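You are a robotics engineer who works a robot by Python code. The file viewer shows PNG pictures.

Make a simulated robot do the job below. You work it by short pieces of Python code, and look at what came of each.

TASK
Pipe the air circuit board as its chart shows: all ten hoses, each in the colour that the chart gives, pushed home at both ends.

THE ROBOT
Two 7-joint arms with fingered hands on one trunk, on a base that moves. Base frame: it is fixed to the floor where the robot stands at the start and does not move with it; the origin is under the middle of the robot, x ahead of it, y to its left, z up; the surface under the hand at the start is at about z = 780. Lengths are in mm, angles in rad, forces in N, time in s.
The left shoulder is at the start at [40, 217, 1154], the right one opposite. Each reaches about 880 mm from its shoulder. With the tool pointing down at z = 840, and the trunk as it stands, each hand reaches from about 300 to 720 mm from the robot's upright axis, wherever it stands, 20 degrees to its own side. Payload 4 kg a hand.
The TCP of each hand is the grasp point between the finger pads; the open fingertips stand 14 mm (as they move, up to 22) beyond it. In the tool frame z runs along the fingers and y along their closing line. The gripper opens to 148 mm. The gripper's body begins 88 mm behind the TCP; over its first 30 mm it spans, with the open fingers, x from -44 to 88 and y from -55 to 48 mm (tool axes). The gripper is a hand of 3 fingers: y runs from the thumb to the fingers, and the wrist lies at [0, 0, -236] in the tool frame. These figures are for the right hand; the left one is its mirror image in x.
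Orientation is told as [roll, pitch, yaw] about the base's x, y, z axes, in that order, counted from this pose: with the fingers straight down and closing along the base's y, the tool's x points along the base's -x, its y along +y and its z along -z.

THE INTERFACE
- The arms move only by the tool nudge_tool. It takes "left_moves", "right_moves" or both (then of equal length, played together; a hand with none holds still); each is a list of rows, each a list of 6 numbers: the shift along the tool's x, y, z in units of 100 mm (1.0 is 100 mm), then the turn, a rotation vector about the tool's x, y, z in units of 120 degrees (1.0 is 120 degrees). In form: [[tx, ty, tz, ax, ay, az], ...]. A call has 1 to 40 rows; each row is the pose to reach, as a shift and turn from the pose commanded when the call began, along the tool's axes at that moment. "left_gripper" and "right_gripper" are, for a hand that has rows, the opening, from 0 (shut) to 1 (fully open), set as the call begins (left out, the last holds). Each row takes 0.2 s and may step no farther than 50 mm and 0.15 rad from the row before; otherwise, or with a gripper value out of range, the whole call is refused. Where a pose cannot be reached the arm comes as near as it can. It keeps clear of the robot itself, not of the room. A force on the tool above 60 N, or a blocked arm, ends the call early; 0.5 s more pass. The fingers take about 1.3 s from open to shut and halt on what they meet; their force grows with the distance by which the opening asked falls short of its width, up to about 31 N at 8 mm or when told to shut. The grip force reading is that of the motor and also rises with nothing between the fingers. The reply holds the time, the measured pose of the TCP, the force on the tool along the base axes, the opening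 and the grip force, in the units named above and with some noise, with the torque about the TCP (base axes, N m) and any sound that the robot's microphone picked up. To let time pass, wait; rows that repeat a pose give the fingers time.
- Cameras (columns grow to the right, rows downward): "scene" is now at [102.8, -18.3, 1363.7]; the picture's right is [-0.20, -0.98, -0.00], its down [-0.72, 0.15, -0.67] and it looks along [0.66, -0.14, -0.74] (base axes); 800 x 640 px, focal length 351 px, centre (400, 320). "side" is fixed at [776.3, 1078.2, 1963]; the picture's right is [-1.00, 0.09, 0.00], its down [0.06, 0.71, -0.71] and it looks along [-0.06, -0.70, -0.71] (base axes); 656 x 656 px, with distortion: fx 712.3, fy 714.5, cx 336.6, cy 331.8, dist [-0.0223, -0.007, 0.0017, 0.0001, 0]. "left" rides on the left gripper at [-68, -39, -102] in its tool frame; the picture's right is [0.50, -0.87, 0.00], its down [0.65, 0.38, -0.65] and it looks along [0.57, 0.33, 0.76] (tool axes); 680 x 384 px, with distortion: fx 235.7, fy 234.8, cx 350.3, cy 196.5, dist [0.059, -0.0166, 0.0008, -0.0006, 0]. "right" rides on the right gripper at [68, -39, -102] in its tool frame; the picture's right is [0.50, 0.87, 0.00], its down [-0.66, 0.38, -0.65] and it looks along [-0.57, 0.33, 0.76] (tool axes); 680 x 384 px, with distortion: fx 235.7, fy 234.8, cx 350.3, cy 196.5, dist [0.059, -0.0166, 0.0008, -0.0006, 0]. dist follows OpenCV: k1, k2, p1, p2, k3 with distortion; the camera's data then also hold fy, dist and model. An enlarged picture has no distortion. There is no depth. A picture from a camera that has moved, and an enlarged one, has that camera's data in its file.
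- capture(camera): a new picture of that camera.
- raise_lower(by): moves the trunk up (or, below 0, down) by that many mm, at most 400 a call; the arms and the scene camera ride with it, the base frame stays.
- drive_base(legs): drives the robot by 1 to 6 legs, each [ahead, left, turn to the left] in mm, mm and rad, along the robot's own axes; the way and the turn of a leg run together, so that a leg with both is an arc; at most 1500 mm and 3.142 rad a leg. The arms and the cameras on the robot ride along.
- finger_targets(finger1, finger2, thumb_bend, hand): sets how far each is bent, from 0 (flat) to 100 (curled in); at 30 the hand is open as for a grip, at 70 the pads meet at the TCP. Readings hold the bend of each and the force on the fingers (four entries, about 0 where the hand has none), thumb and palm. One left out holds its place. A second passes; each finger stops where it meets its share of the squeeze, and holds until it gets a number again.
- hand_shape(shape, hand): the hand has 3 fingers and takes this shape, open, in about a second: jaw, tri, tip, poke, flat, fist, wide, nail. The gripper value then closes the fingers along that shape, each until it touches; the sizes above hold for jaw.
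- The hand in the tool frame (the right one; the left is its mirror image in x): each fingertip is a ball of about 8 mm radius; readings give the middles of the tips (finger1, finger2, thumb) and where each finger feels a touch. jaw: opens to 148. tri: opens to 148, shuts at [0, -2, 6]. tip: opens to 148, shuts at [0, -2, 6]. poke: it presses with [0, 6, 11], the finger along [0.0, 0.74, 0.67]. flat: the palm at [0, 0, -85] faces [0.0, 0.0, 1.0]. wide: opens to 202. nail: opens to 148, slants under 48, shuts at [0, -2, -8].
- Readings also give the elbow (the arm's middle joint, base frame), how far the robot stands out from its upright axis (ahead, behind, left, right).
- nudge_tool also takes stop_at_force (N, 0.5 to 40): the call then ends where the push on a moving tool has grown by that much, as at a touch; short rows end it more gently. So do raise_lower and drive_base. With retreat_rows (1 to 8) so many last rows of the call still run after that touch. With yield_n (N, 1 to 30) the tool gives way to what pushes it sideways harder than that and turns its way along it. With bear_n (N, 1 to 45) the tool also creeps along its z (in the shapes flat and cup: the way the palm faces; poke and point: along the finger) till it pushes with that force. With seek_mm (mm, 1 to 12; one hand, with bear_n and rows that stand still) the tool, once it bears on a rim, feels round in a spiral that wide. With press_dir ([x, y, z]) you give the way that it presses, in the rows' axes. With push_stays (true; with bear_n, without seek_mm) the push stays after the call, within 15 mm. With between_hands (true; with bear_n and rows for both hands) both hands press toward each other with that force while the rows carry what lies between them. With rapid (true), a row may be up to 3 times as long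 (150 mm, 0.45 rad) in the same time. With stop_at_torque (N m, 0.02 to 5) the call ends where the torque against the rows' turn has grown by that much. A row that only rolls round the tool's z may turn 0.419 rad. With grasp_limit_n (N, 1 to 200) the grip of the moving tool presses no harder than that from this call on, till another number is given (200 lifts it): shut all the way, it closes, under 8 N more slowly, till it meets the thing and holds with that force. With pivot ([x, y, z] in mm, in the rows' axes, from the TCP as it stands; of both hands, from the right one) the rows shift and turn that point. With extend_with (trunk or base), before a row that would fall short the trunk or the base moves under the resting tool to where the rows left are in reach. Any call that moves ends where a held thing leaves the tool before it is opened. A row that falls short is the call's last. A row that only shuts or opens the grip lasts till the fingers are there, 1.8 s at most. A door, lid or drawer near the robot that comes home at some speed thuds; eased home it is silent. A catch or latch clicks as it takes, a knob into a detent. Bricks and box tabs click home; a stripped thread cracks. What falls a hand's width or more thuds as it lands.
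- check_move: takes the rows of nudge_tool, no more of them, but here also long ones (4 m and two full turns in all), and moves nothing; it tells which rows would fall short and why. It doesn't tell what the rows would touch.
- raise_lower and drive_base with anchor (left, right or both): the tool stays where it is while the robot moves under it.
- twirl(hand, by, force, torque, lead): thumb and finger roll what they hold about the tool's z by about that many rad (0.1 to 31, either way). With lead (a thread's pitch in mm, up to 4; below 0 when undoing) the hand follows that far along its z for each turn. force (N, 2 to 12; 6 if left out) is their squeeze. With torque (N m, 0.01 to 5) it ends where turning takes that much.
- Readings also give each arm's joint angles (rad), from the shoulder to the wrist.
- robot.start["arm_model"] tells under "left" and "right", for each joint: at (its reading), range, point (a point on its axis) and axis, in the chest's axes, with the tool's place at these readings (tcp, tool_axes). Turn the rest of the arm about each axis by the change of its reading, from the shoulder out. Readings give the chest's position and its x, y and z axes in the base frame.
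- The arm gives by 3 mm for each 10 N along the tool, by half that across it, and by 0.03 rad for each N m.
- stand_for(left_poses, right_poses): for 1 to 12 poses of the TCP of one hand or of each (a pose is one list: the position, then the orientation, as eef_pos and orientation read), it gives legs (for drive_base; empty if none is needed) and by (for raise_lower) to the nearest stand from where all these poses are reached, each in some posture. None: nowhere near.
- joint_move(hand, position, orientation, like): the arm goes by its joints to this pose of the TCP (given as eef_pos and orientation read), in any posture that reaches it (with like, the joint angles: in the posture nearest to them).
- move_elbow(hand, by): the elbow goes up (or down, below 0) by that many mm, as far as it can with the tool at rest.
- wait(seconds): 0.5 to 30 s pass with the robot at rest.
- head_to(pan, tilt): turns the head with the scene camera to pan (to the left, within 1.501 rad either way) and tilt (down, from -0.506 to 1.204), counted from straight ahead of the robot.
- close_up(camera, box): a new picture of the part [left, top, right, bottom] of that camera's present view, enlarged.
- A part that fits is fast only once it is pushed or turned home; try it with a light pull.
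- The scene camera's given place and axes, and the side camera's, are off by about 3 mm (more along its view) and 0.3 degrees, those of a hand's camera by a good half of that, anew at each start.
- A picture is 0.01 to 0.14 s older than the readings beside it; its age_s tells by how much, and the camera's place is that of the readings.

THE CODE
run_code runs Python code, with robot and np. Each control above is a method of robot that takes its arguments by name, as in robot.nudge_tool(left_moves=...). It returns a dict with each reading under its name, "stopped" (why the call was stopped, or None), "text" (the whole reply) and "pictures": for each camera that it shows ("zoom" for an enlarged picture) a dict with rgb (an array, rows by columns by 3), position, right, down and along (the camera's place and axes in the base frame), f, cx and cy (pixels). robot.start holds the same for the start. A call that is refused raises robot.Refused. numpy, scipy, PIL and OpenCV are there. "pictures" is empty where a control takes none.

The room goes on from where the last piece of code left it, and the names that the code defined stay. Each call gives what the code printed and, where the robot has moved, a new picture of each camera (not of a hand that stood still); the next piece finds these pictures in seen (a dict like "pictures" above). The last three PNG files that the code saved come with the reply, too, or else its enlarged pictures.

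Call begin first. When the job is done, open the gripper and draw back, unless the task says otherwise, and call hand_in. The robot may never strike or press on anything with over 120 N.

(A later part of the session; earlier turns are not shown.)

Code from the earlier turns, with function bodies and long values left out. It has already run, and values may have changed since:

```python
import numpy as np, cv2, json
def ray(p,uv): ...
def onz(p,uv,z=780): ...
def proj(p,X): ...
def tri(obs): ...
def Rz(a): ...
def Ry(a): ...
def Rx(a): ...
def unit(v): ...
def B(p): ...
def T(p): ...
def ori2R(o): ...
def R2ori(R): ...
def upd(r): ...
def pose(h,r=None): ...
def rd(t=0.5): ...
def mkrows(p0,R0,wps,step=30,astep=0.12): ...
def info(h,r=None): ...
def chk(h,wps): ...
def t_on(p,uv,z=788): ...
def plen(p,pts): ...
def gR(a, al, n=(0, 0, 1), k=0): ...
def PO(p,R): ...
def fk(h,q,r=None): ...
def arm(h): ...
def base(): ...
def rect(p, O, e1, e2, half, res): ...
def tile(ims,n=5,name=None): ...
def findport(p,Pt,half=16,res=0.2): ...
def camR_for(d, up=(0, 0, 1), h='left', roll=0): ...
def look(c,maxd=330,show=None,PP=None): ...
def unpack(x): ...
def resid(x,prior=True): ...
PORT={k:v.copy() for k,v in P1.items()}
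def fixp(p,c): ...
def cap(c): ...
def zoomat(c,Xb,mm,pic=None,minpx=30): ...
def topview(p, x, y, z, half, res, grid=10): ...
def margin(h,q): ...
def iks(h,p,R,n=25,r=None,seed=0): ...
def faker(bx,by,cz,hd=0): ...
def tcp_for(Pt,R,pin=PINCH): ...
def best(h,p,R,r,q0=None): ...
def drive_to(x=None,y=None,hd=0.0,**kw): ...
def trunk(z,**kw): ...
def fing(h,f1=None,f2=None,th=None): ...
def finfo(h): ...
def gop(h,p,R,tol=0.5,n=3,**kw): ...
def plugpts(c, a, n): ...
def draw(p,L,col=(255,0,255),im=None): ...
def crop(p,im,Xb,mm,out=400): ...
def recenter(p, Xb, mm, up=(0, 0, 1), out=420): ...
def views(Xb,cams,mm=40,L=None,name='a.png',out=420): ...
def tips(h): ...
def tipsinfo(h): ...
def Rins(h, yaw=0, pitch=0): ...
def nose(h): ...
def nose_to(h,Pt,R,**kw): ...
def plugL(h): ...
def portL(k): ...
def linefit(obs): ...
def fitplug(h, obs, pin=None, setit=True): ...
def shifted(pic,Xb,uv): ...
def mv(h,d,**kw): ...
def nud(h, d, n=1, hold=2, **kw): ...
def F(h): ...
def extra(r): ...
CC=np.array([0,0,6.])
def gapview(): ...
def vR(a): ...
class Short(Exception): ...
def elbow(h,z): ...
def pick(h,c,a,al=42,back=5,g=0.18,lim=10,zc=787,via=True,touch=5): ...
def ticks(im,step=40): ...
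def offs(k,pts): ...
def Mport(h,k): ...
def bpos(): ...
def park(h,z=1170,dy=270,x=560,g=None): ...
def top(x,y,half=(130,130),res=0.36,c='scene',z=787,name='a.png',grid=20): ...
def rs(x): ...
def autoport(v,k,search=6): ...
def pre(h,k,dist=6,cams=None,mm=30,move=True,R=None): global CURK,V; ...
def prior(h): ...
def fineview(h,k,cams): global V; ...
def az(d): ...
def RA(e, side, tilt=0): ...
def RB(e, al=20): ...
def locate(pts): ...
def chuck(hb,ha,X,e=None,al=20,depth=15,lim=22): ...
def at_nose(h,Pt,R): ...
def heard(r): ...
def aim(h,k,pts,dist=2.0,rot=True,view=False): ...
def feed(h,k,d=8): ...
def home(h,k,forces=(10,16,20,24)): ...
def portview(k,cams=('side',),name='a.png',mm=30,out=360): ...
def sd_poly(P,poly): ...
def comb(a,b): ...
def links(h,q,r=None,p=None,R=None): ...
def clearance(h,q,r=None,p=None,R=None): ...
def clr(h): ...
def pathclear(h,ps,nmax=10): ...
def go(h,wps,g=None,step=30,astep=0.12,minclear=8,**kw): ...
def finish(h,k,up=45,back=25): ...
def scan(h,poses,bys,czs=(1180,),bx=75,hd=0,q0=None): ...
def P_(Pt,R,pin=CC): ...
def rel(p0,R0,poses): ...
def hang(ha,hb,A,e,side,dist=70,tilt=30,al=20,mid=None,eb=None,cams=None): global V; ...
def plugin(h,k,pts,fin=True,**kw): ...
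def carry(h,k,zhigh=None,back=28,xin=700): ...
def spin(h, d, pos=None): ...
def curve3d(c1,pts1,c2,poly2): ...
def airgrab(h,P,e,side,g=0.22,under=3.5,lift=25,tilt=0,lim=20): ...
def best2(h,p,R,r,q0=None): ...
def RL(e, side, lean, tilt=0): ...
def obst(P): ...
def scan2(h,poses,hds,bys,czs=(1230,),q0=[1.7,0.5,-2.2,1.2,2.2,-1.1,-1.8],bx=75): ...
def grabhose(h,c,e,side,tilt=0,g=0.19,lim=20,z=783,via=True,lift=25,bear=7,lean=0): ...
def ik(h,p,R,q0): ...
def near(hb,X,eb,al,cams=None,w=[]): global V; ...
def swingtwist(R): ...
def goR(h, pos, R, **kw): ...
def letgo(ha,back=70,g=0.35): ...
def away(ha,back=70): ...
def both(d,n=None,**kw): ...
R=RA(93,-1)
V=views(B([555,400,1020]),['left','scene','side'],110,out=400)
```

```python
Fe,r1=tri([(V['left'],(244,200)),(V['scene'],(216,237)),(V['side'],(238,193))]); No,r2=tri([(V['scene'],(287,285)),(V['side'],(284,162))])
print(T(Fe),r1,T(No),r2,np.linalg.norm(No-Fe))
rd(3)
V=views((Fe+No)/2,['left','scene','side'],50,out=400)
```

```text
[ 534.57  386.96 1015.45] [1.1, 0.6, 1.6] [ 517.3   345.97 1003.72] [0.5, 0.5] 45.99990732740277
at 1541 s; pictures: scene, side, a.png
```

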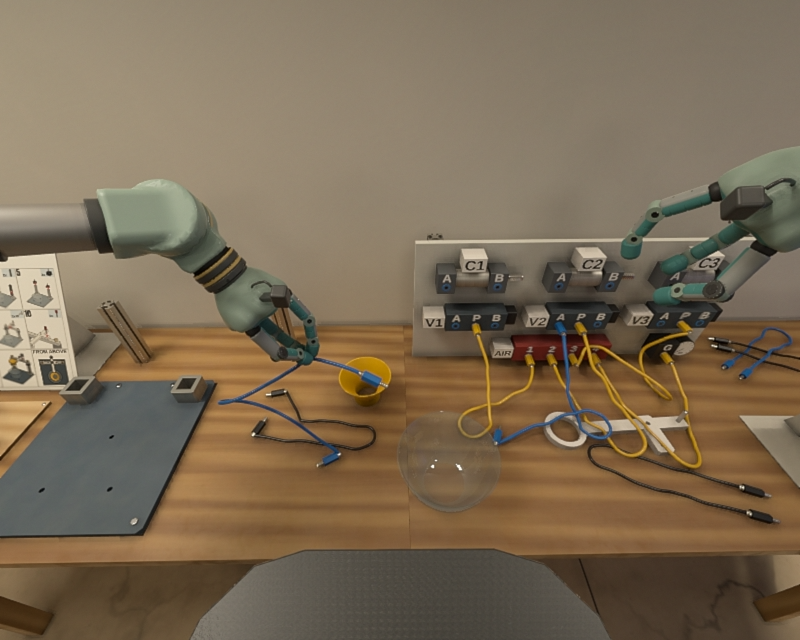

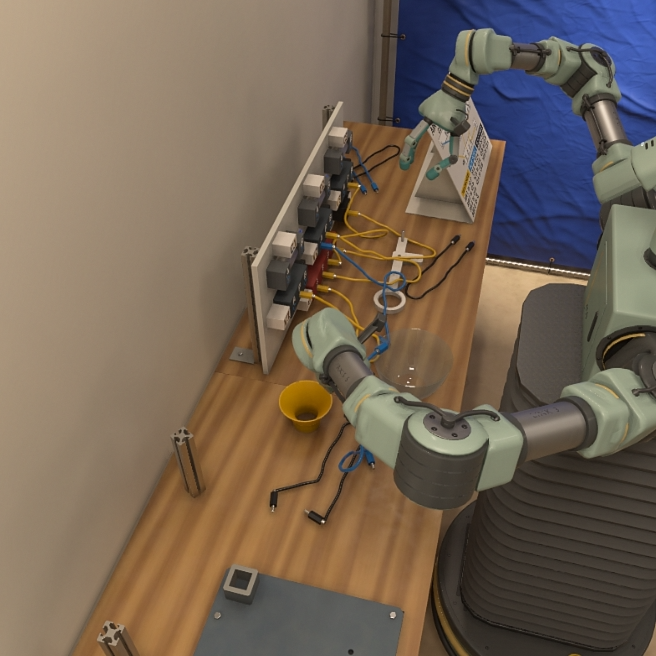

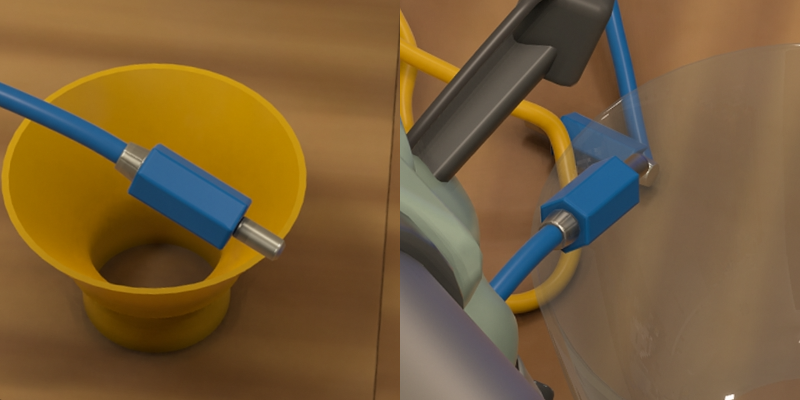

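```python
No=T(No); Fe=T(Fe); P=No*0.75+Fe*0.25
R=RB(-110,30)
goR('right',P+az(-110)*90+[0,0,80],R,g=0.0)
go('right',[(tcp_for(P+[0,0,30],R,CC),R)],quiet=True,step=15)
V0=views(B(P),['scene','right'],60,out=400,name=None)
r=go('right',[(tcp_for(P+[0,0,-12],R,CC),R)],quiet=True,step=6,stop_at_force=3); print(heard(r))
V1=views(B(P),['scene','right'],60,out=400,name=None)
go('right',[(tcp_for(P+az(-110)*60+[0,0,15],R,CC),R)],quiet=True,step=12); rd(1)
V=views(B(P),['scene','right'],60,out=400,name=None)
tile([V0['scene']['rgb'],V1['scene']['rgb'],V['scene']['rgb'],V0['right']['rgb'],V1['right']['rgb'],V['right']['rgb']],3,'a.png');
```

```text
[]
at 1553 s; pictures: scene, right, side, a.png
```

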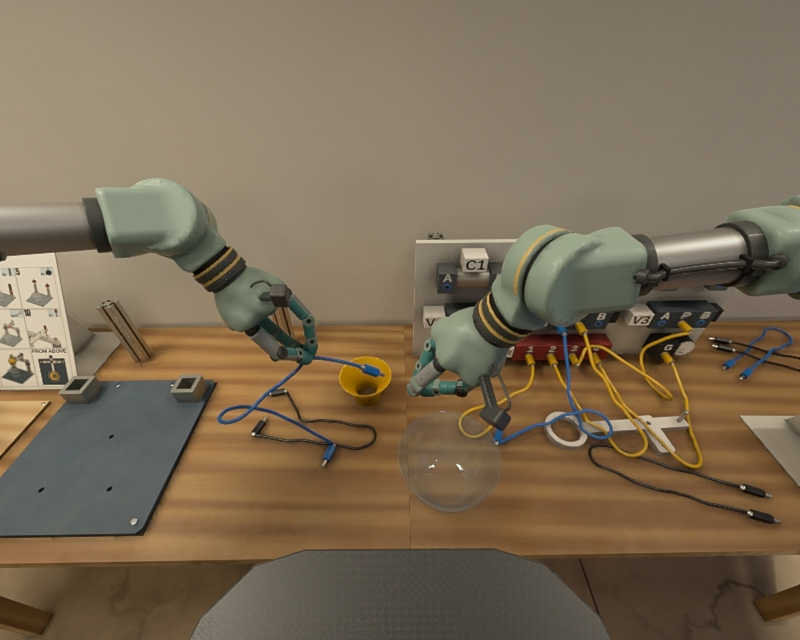

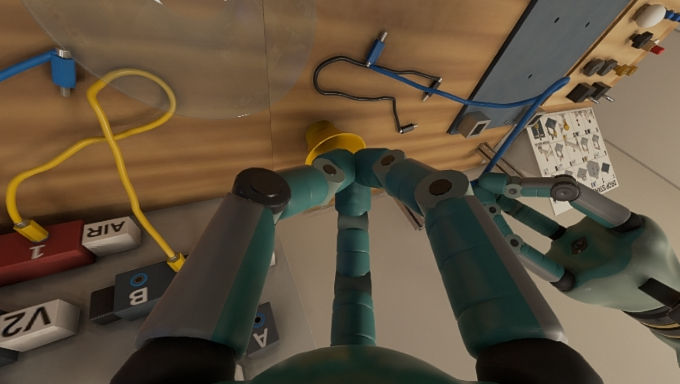

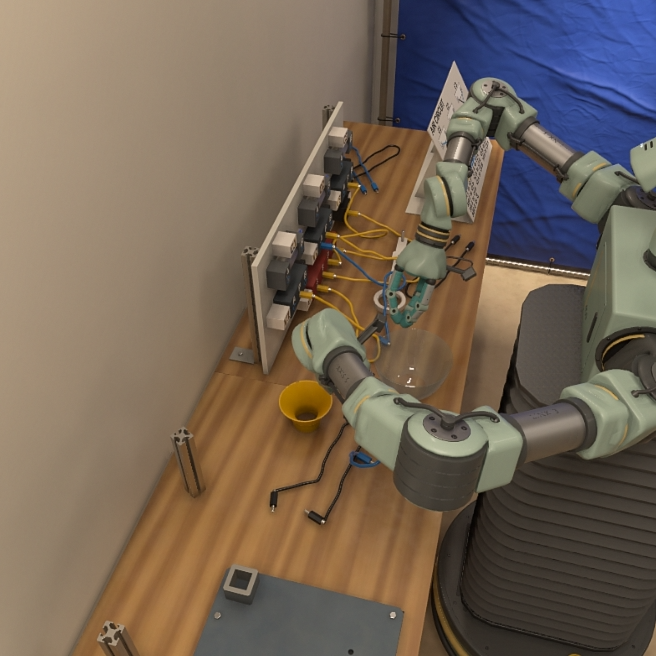

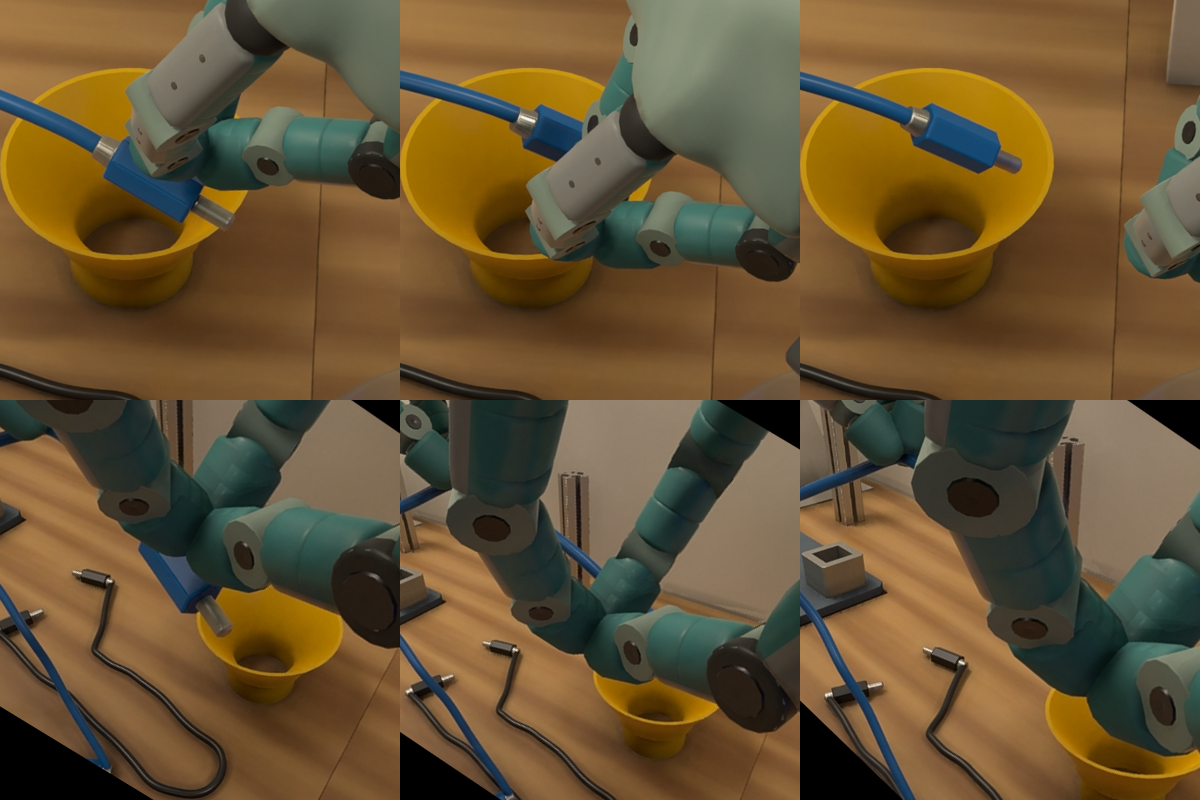

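```python
go('right',[(B([540,80,1130]),RB(-100,20))],quiet=True,g=0.4)
R=RA(-85,-1)
go('left',[(B([470,520,920]),RA(-88,-1,8)),(tcp_for([445,510,800],R,CC),R)],quiet=True,step=12); clr('left')
go('left',[(tcp_for([445,510,789],R,CC),R)],quiet=True,step=3,stop_at_force=4)
nud('left',[0,0,0],hold=4,left_gripper=0.22); go('left',[(tcp_for([445,510,850],R,CC),R),(tcp_for([450,640,930],R,CC),R)],quiet=True,step=20)
top(490,560,(210,140),0.45,name='a.png');top(470,590,(110,100),0.3,c='left',name='b.png');
```

```text
left clear {}
at 1568 s; pictures: scene, right, left, side, a.png, b.png
```

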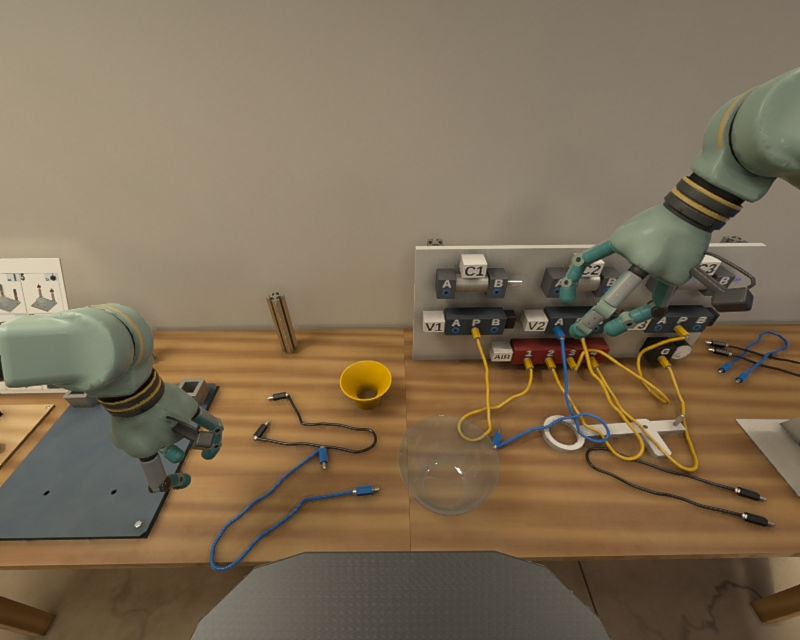

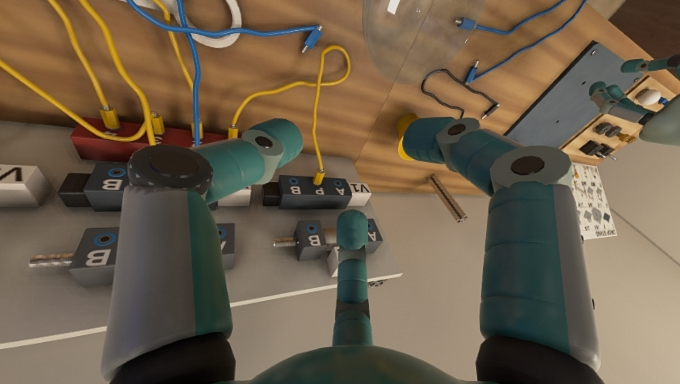

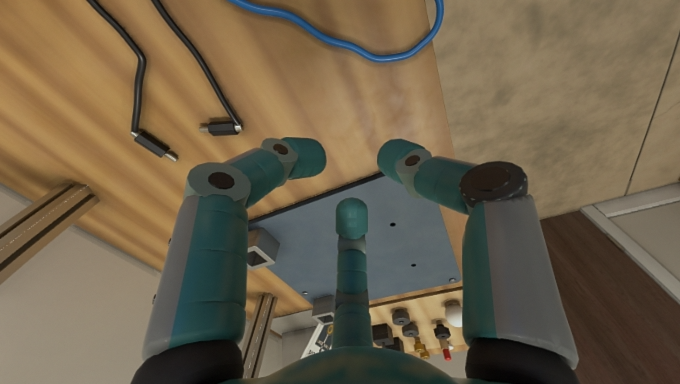

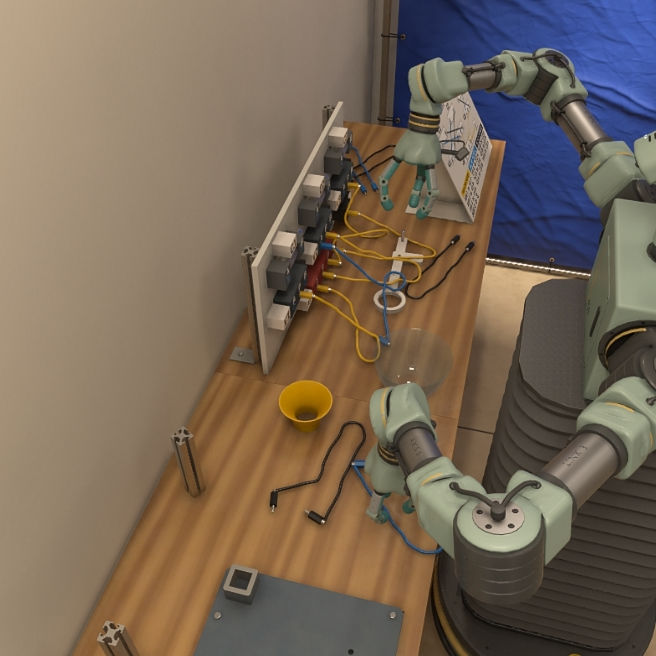

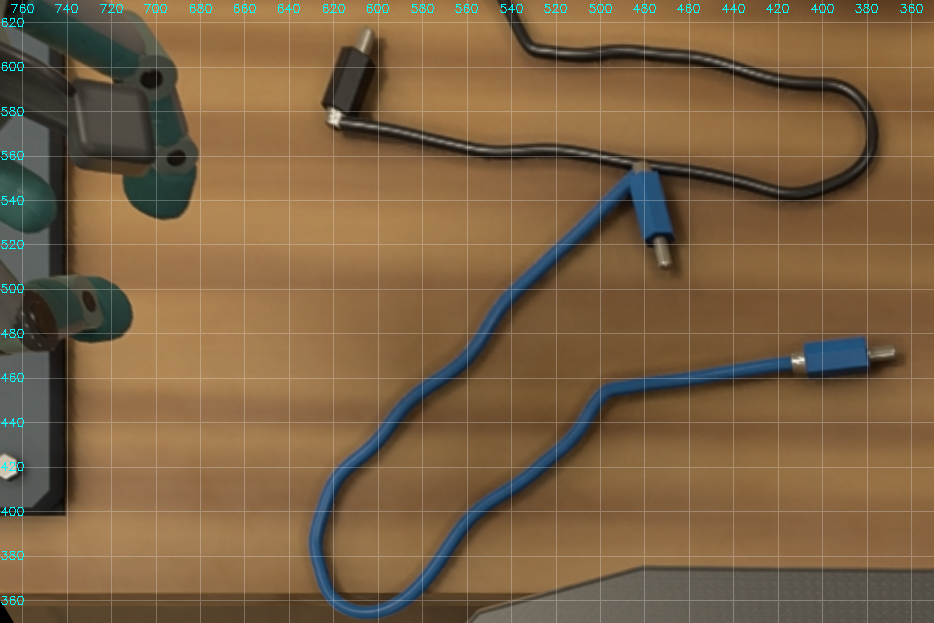

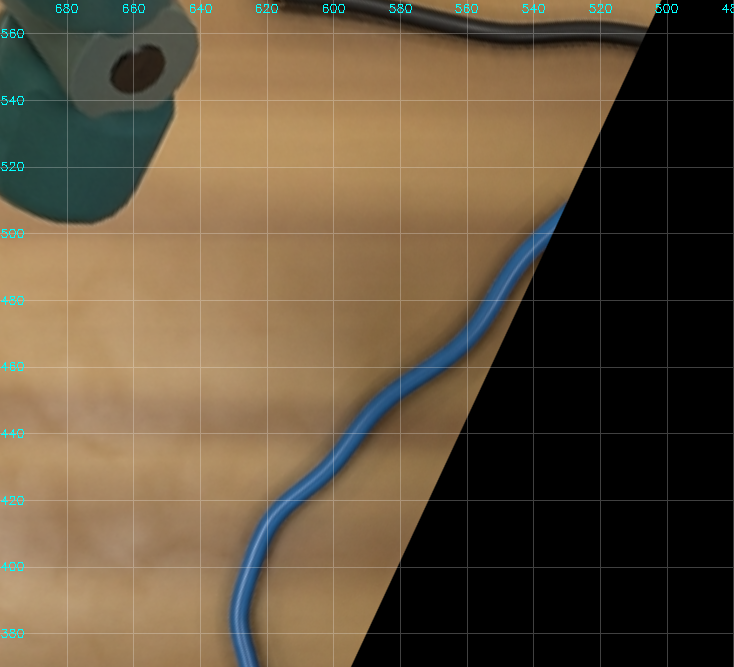

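```python
grabhose('left',(408,544),-55,-1,via=True)
go('left',[(B([470,540,930]),RA(-70,-1)),(B([560,500,1090]),RA(-85,-1,10))],quiet=True,step=14); arm('left'); rd(1)
V=views(B([555,400,1000]),['left','scene','side'],130,out=400)
```

```text
left clear {}
down: tips [[425.8, 534.8, 789.7], [403.6, 565.3, 788.9], [387.2, 531.1, 788.6]] F [0.6 1.8 5.5] [1.5, 3.9, 0.0, 0.1, 0.1, 0.0]
shut z [789.8 791.1 790. ] [0.1 0.4 7.7]
left clear {}
tips [[-4.7, 5.0, 7.2], [4.8, 2.6, 6.1], [-0.8, -7.3, 7.0]] w 0.0 None
left q [2.047, 0.724, -1.874, 1.812, 2.477, -1.614, 1.588] elbow [ 386.  769. 1328.] wrist [ 553.  545. 1322.]
at 1588 s; pictures: scene, left, side, a.png
```

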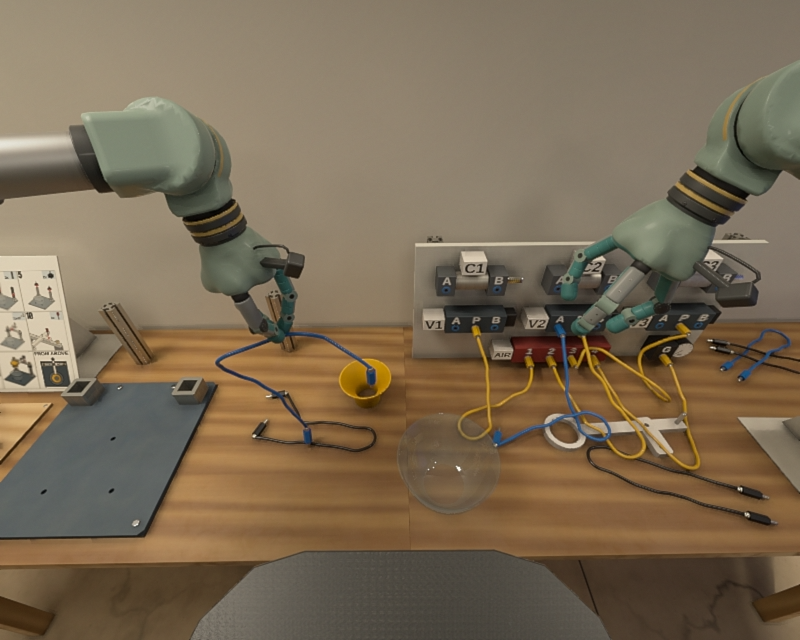

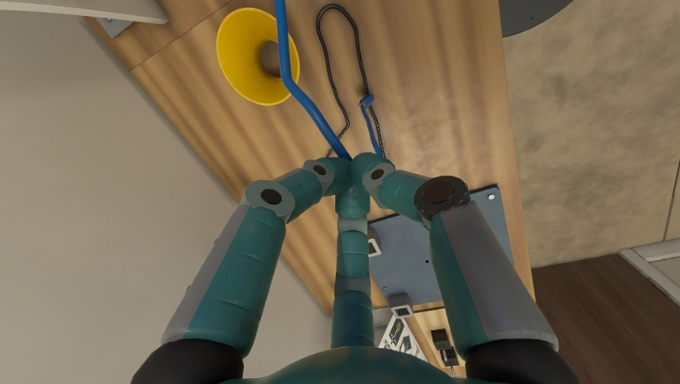

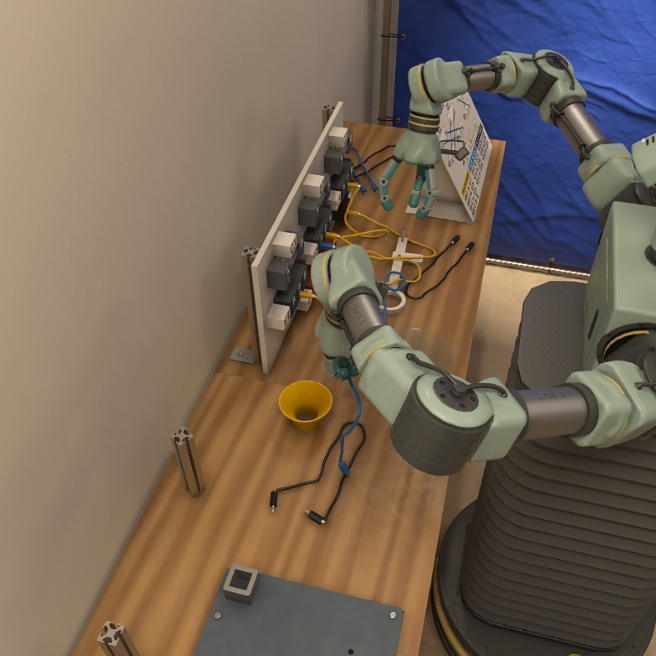

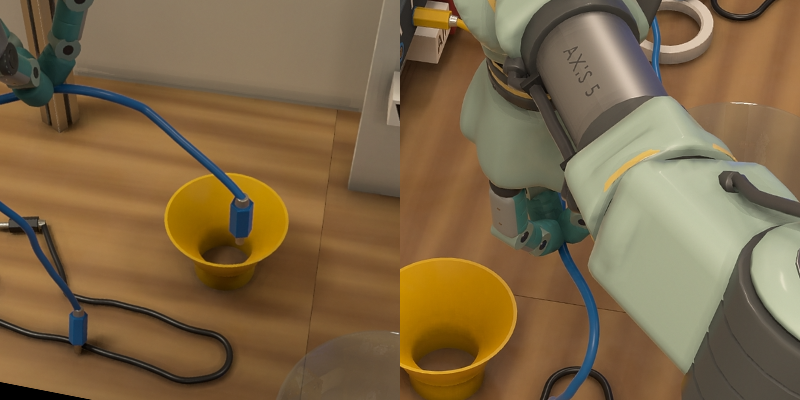

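```python
o,v=ray(V['scene'],(243,199)); c=[T(o+v*t) for t in np.arange(450,650,2)]; X=min(c,key=lambda p:abs(np.linalg.norm(p-T(pose('left')[0]))-158)+(0 if p[2]<1075 else 99)); print(X)
X=min(c,key=lambda p:abs(p[0]-560)); print(X)
near('right',X-[0,15,0],-94,25,cams=['right','scene']); V=views(B(X-[0,0,20]),['right','scene'],60,out=400)
```

```text
[567.58 373.39 992.91]
[ 559.6   372.44 1001.82]
right q [1.765, 0.604, -1.752, 1.89, 2.15, -1.22, 0.056] elbow [ 427.  -68. 1259.] wrist [ 541.  185. 1230.]
at 1591 s; pictures: scene, right, side, a.png
```

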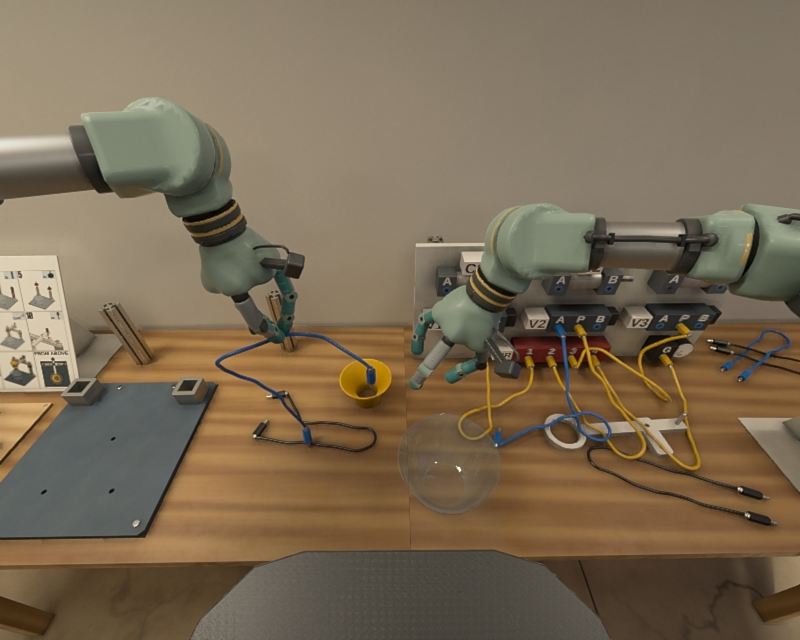

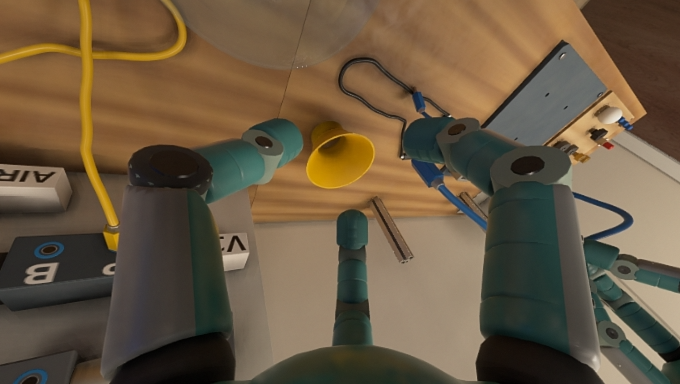

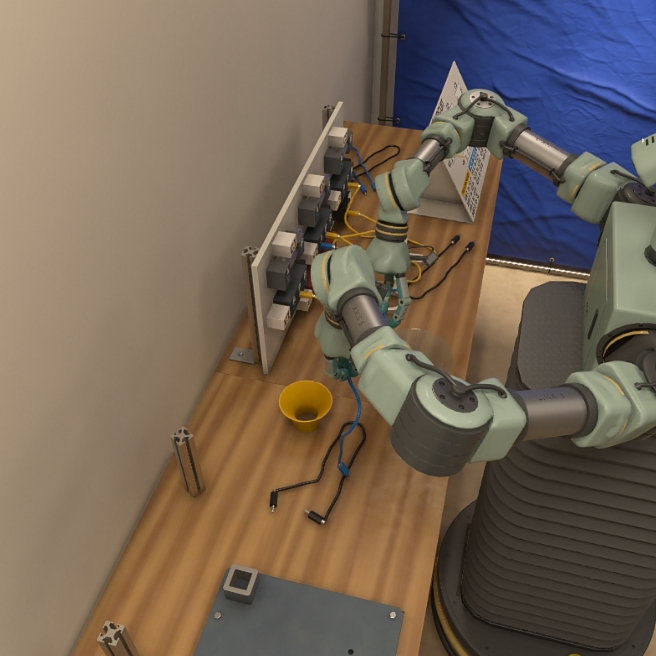

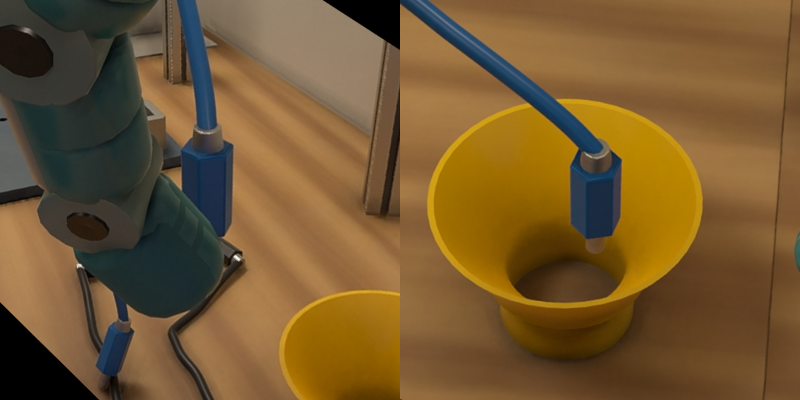

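```python
X=locate({'right':[((207,128),0)],'scene':[((196,150),0),((196,250),45.5)]})
chuck('right','left',X,e=-92,al=27,depth=17,lim=20); rd(0.5)
V=views(B(nose('right')+[0,0,20]),['right','scene','left'],40,out=400)
```

```text
ferrule top [ 561.03  373.71 1003.37] res 1.2
hose azimuth -92 dist 128.0 dz -84.0
right bend [67.0, 68.0, 69.0] tips [[12.0, 7.3, 5.4], [-11.3, 6.4, 4.9], [0.0, -8.7, 4.6]] ff [18.0, 17.6, 0.0, 0.1, 15.3, 0.0] gf 20.2 [('right_touch', [[8.4, 4.9, 4.5], [-6.4, 4.2, 4.1], [0.4, -2.8, 6.2]])]
at 1601 s; pictures: scene, right, side, a.png
```

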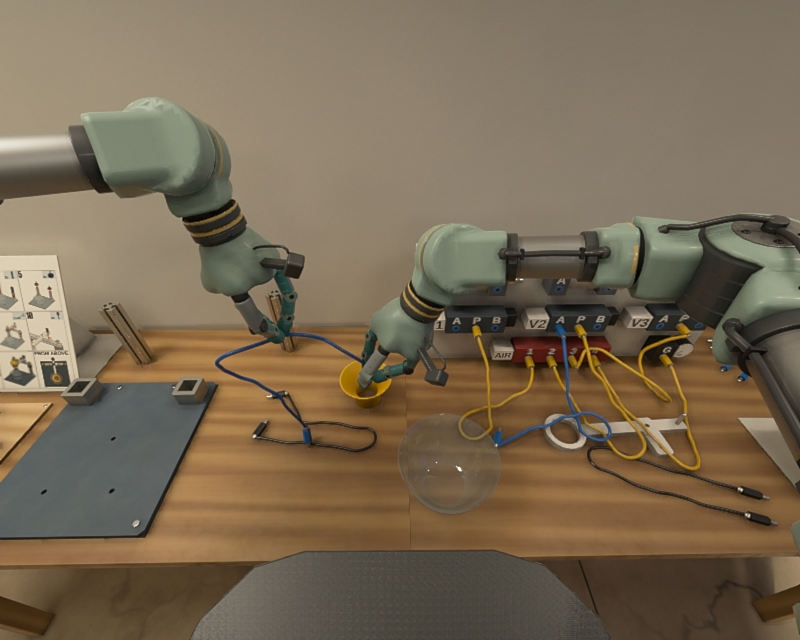

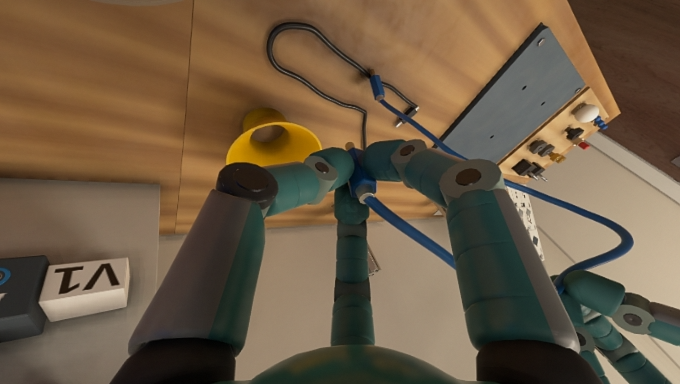

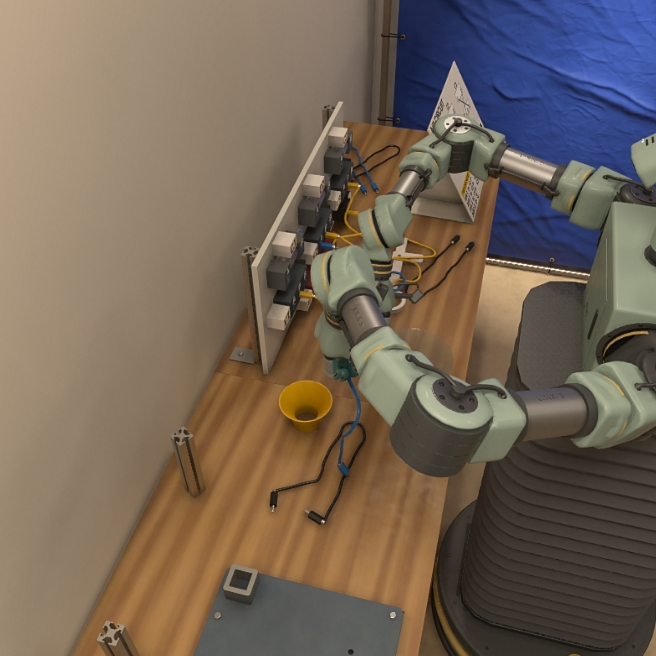

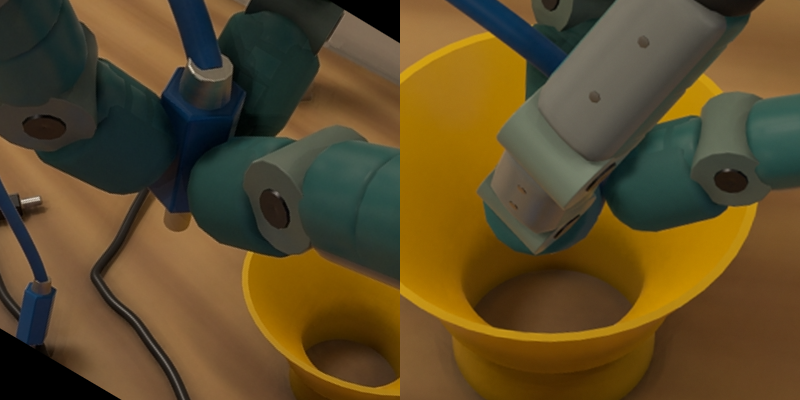

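```python
H=fitplug('right',[(V['right'],(209,66),46),(V['right'],(176,226),0.4)],pin=np.array([0.5,1.0,5.]))
print('slant',np.degrees(np.arccos(H['ax'][2])))
both([0,0,35]); both([-105,-40,0]); rd(0.5); both([0,0,-50]); both([0,-40,-25]); clr('right')
nud('left',[0,0,0],hold=5,left_gripper=0.35); finfo('right'); away('left')
```

```text
nose [ 0.66 -2.86 29.22] ax [ 0.01 -0.23  0.97] world [560.04 381.55 960.86] [-0.    0.24 -0.97] res 0.17
slant 13.207675856962906
right clear {}
right bend [67.0, 68.0, 69.0] tips [[11.5, 7.0, 5.2], [-11.0, 5.1, 5.1], [0.4, -7.6, 3.2]] ff [18.7, 17.4, 0.0, 0.1, 17.5, 0.0] gf 20.4 [('right_touch', [[8.4, 4.7, 3.9], [-6.9, 5.0, 5.0], [0.6, -3.8, 5.4]])]
at 1616 s; pictures: scene, right, left, side
```

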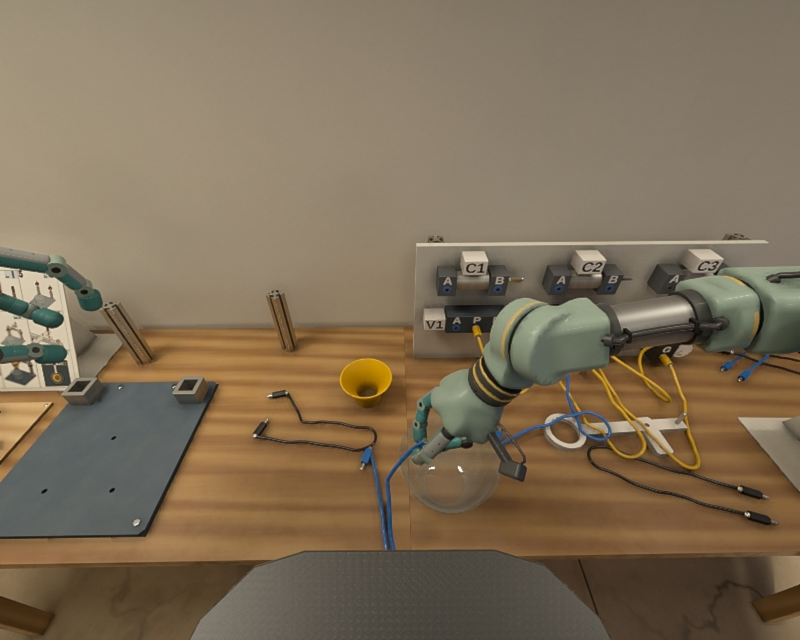

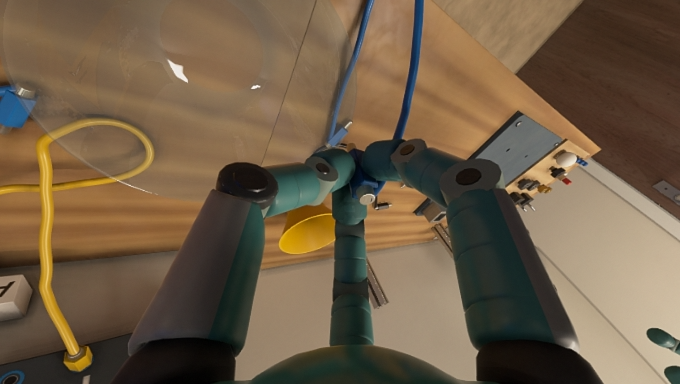

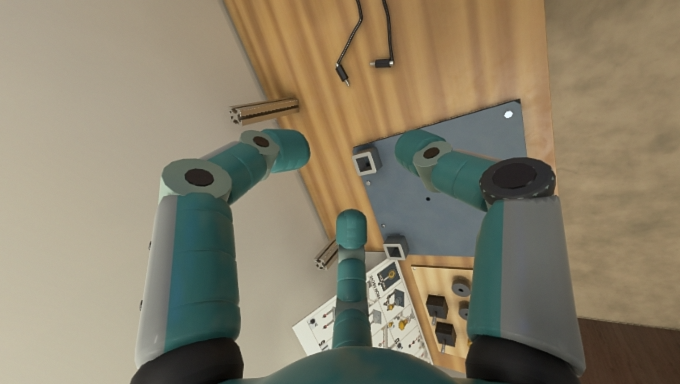

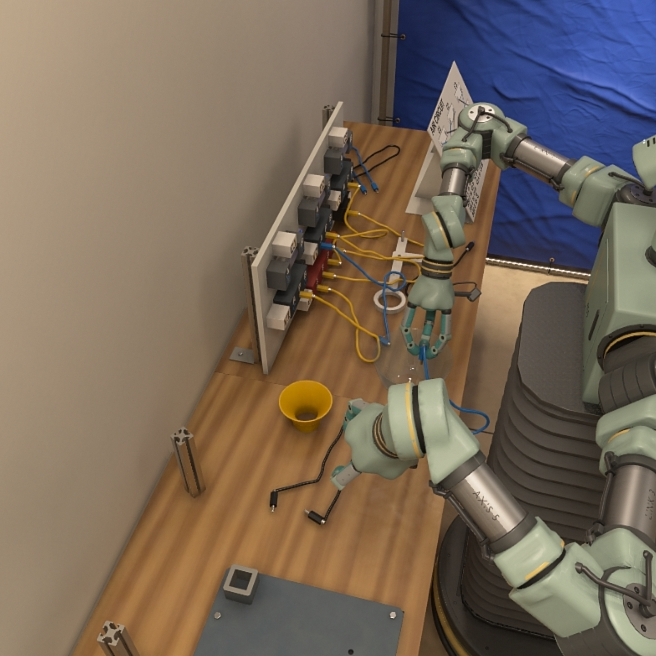

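```python
scan('right',[at_nose('right',PORT['V1A']+[d,0,0],Rins('right')) for d in (-28,12)],[bpos()[1],250])
p,R=pose('right'); go('right',[(B([540,330,1040]),R)],quiet=True,step=12)
carry('right','V1A',zhigh=1000); pre('right','V1A',6,cams=['right','side'])
```

```text
right 329.1694754350125 1180 ok m0.55 q7 -0.6 elz 1092 bowl (40, 'body') | ok m0.62 q7 -0.7 elz 1094 bowl (46, 'wrist')
right 250 1180 ok m0.57 q7 -0.5 elz 1090 bowl (40, 'body') | ok m0.60 q7 -0.6 elz 1094 bowl (46, 'wrist')
right q [1.415, 0.454, -2.183, 1.936, 0.375, -1.829, -0.433] elbow [ 445.  -22. 1136.] wrist [455. 207. 977.]
right clear {'bowl': (39, 'body')}
right port shift [-10.   6.] 0.66 right port [340. 182.] nose [301. 193.] crimp [ 84. 352.]
side port [ 66. 185.] nose [104. 210.] crimp [453. 289.]
at 1630 s; pictures: scene, right, side, a.png
```

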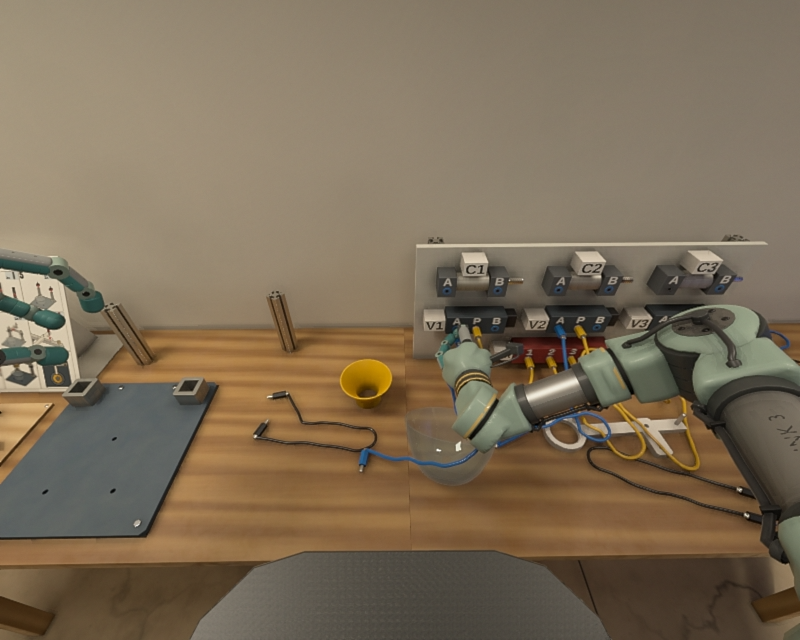

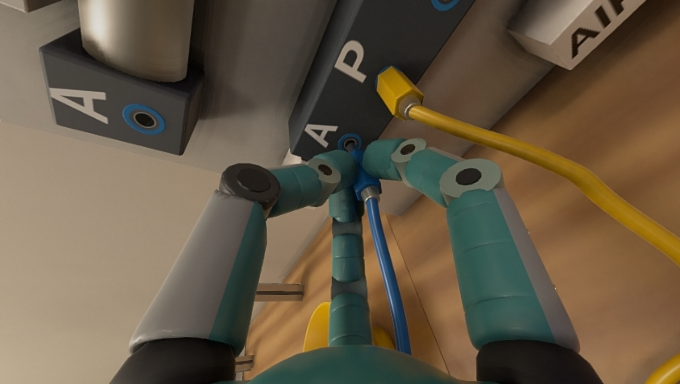

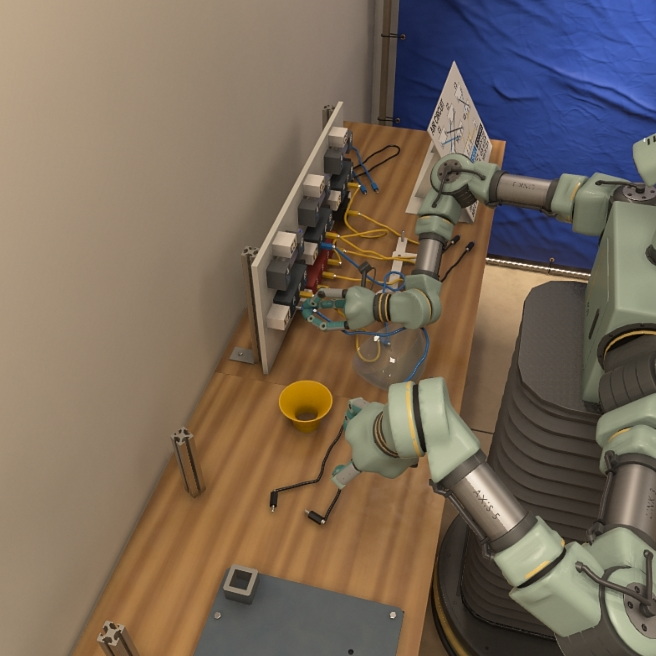

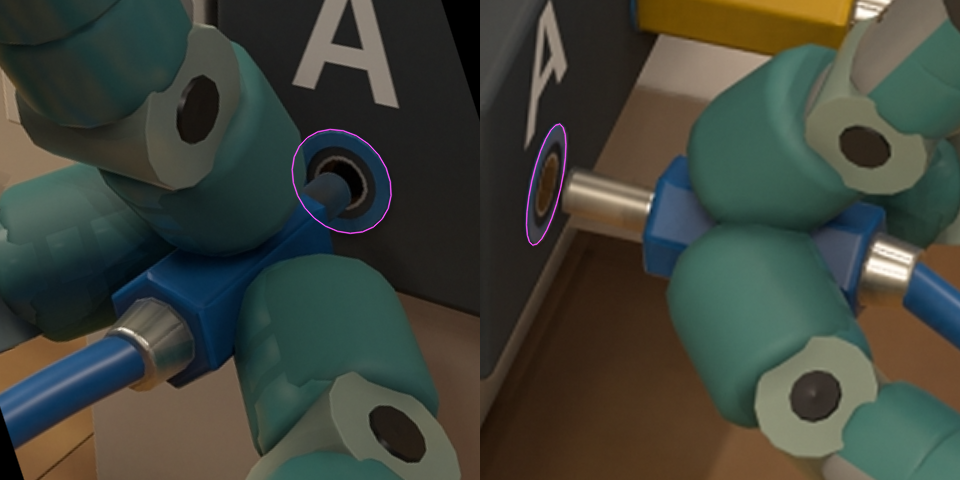

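```python
VV=dict(V)
s0=fixp(robot.start['pictures']['side'],'side'); s1=cap('side')
a=topview(s0,500,250,872,(140,140),0.6,grid=20); b=topview(s1,500,250,872,(140,140),0.6,grid=20)
c0=fixp(robot.start['pictures']['scene'],'scene')
c=topview(c0,500,250,872,(140,140),0.6,grid=20); d=top(500,250,(140,140),0.6,z=872,name=None)
tile([a,b,c,d],2,'a.png'); V=VV
```

```text
at 1630 s; pictures: a.png
```

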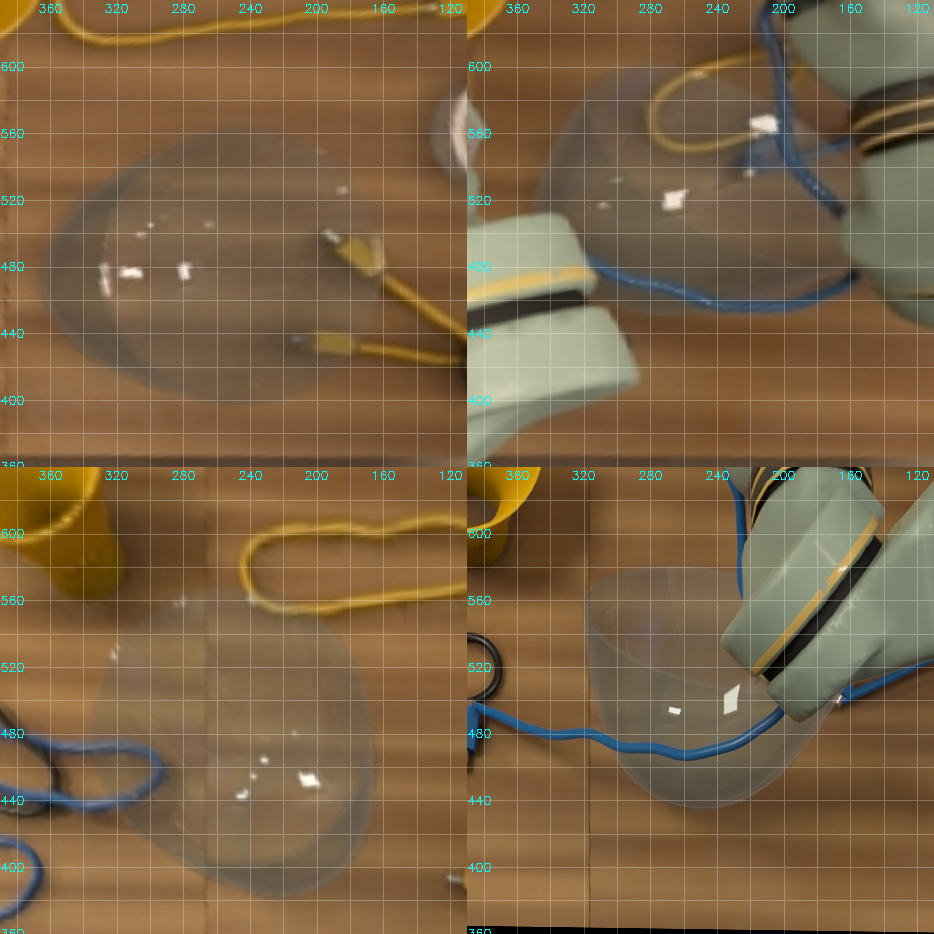

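```python
views(B([510,250,830]),['scene','side'],130,out=550);
a=zoomat('side',B([510,250,830]),130); print(F('right'))
```

```text
[-0.13  0.31 -0.38]
at 1630 s; pictures: a.png
```

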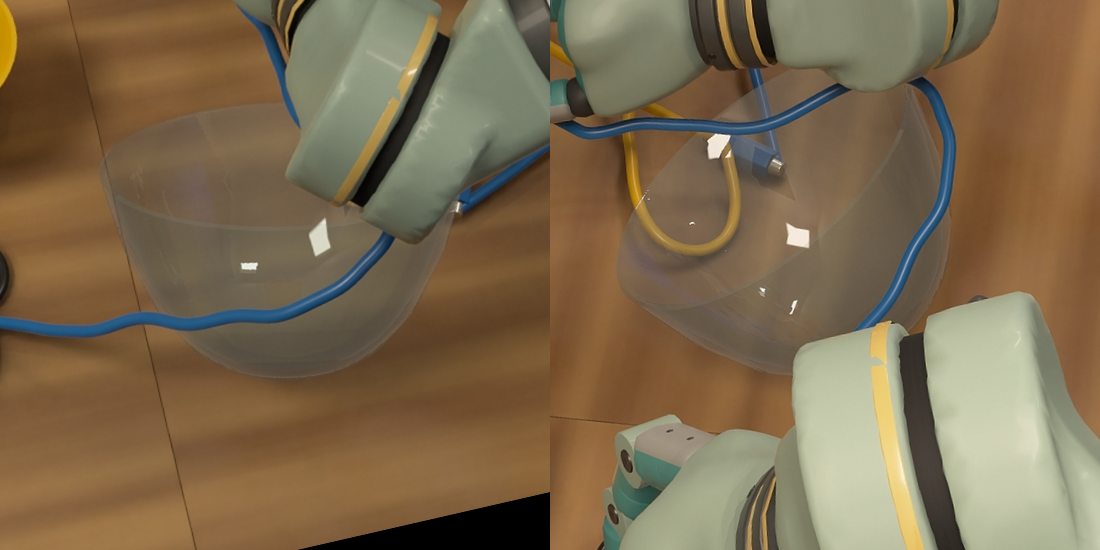

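```python
h='right'; R=pose(h)[1]
go(h,[at_nose(h,[715,205,935],R),at_nose(h,[670,215,985],R)],step=5,quiet=True); rd(0.5)
V0=views(B([500,250,830]),['scene','side'],130,out=400,name=None)
go(h,[at_nose(h,[600,240,1020],R)],step=5,quiet=True); rd(1)
V1=views(B([500,250,830]),['scene','side'],130,out=400,name=None)
tile([V0['scene']['rgb'],V0['side']['rgb'],V1['scene']['rgb'],V1['side']['rgb']],2,'a.png');
```

```text
at 1642 s; pictures: scene, right, side, a.png
```

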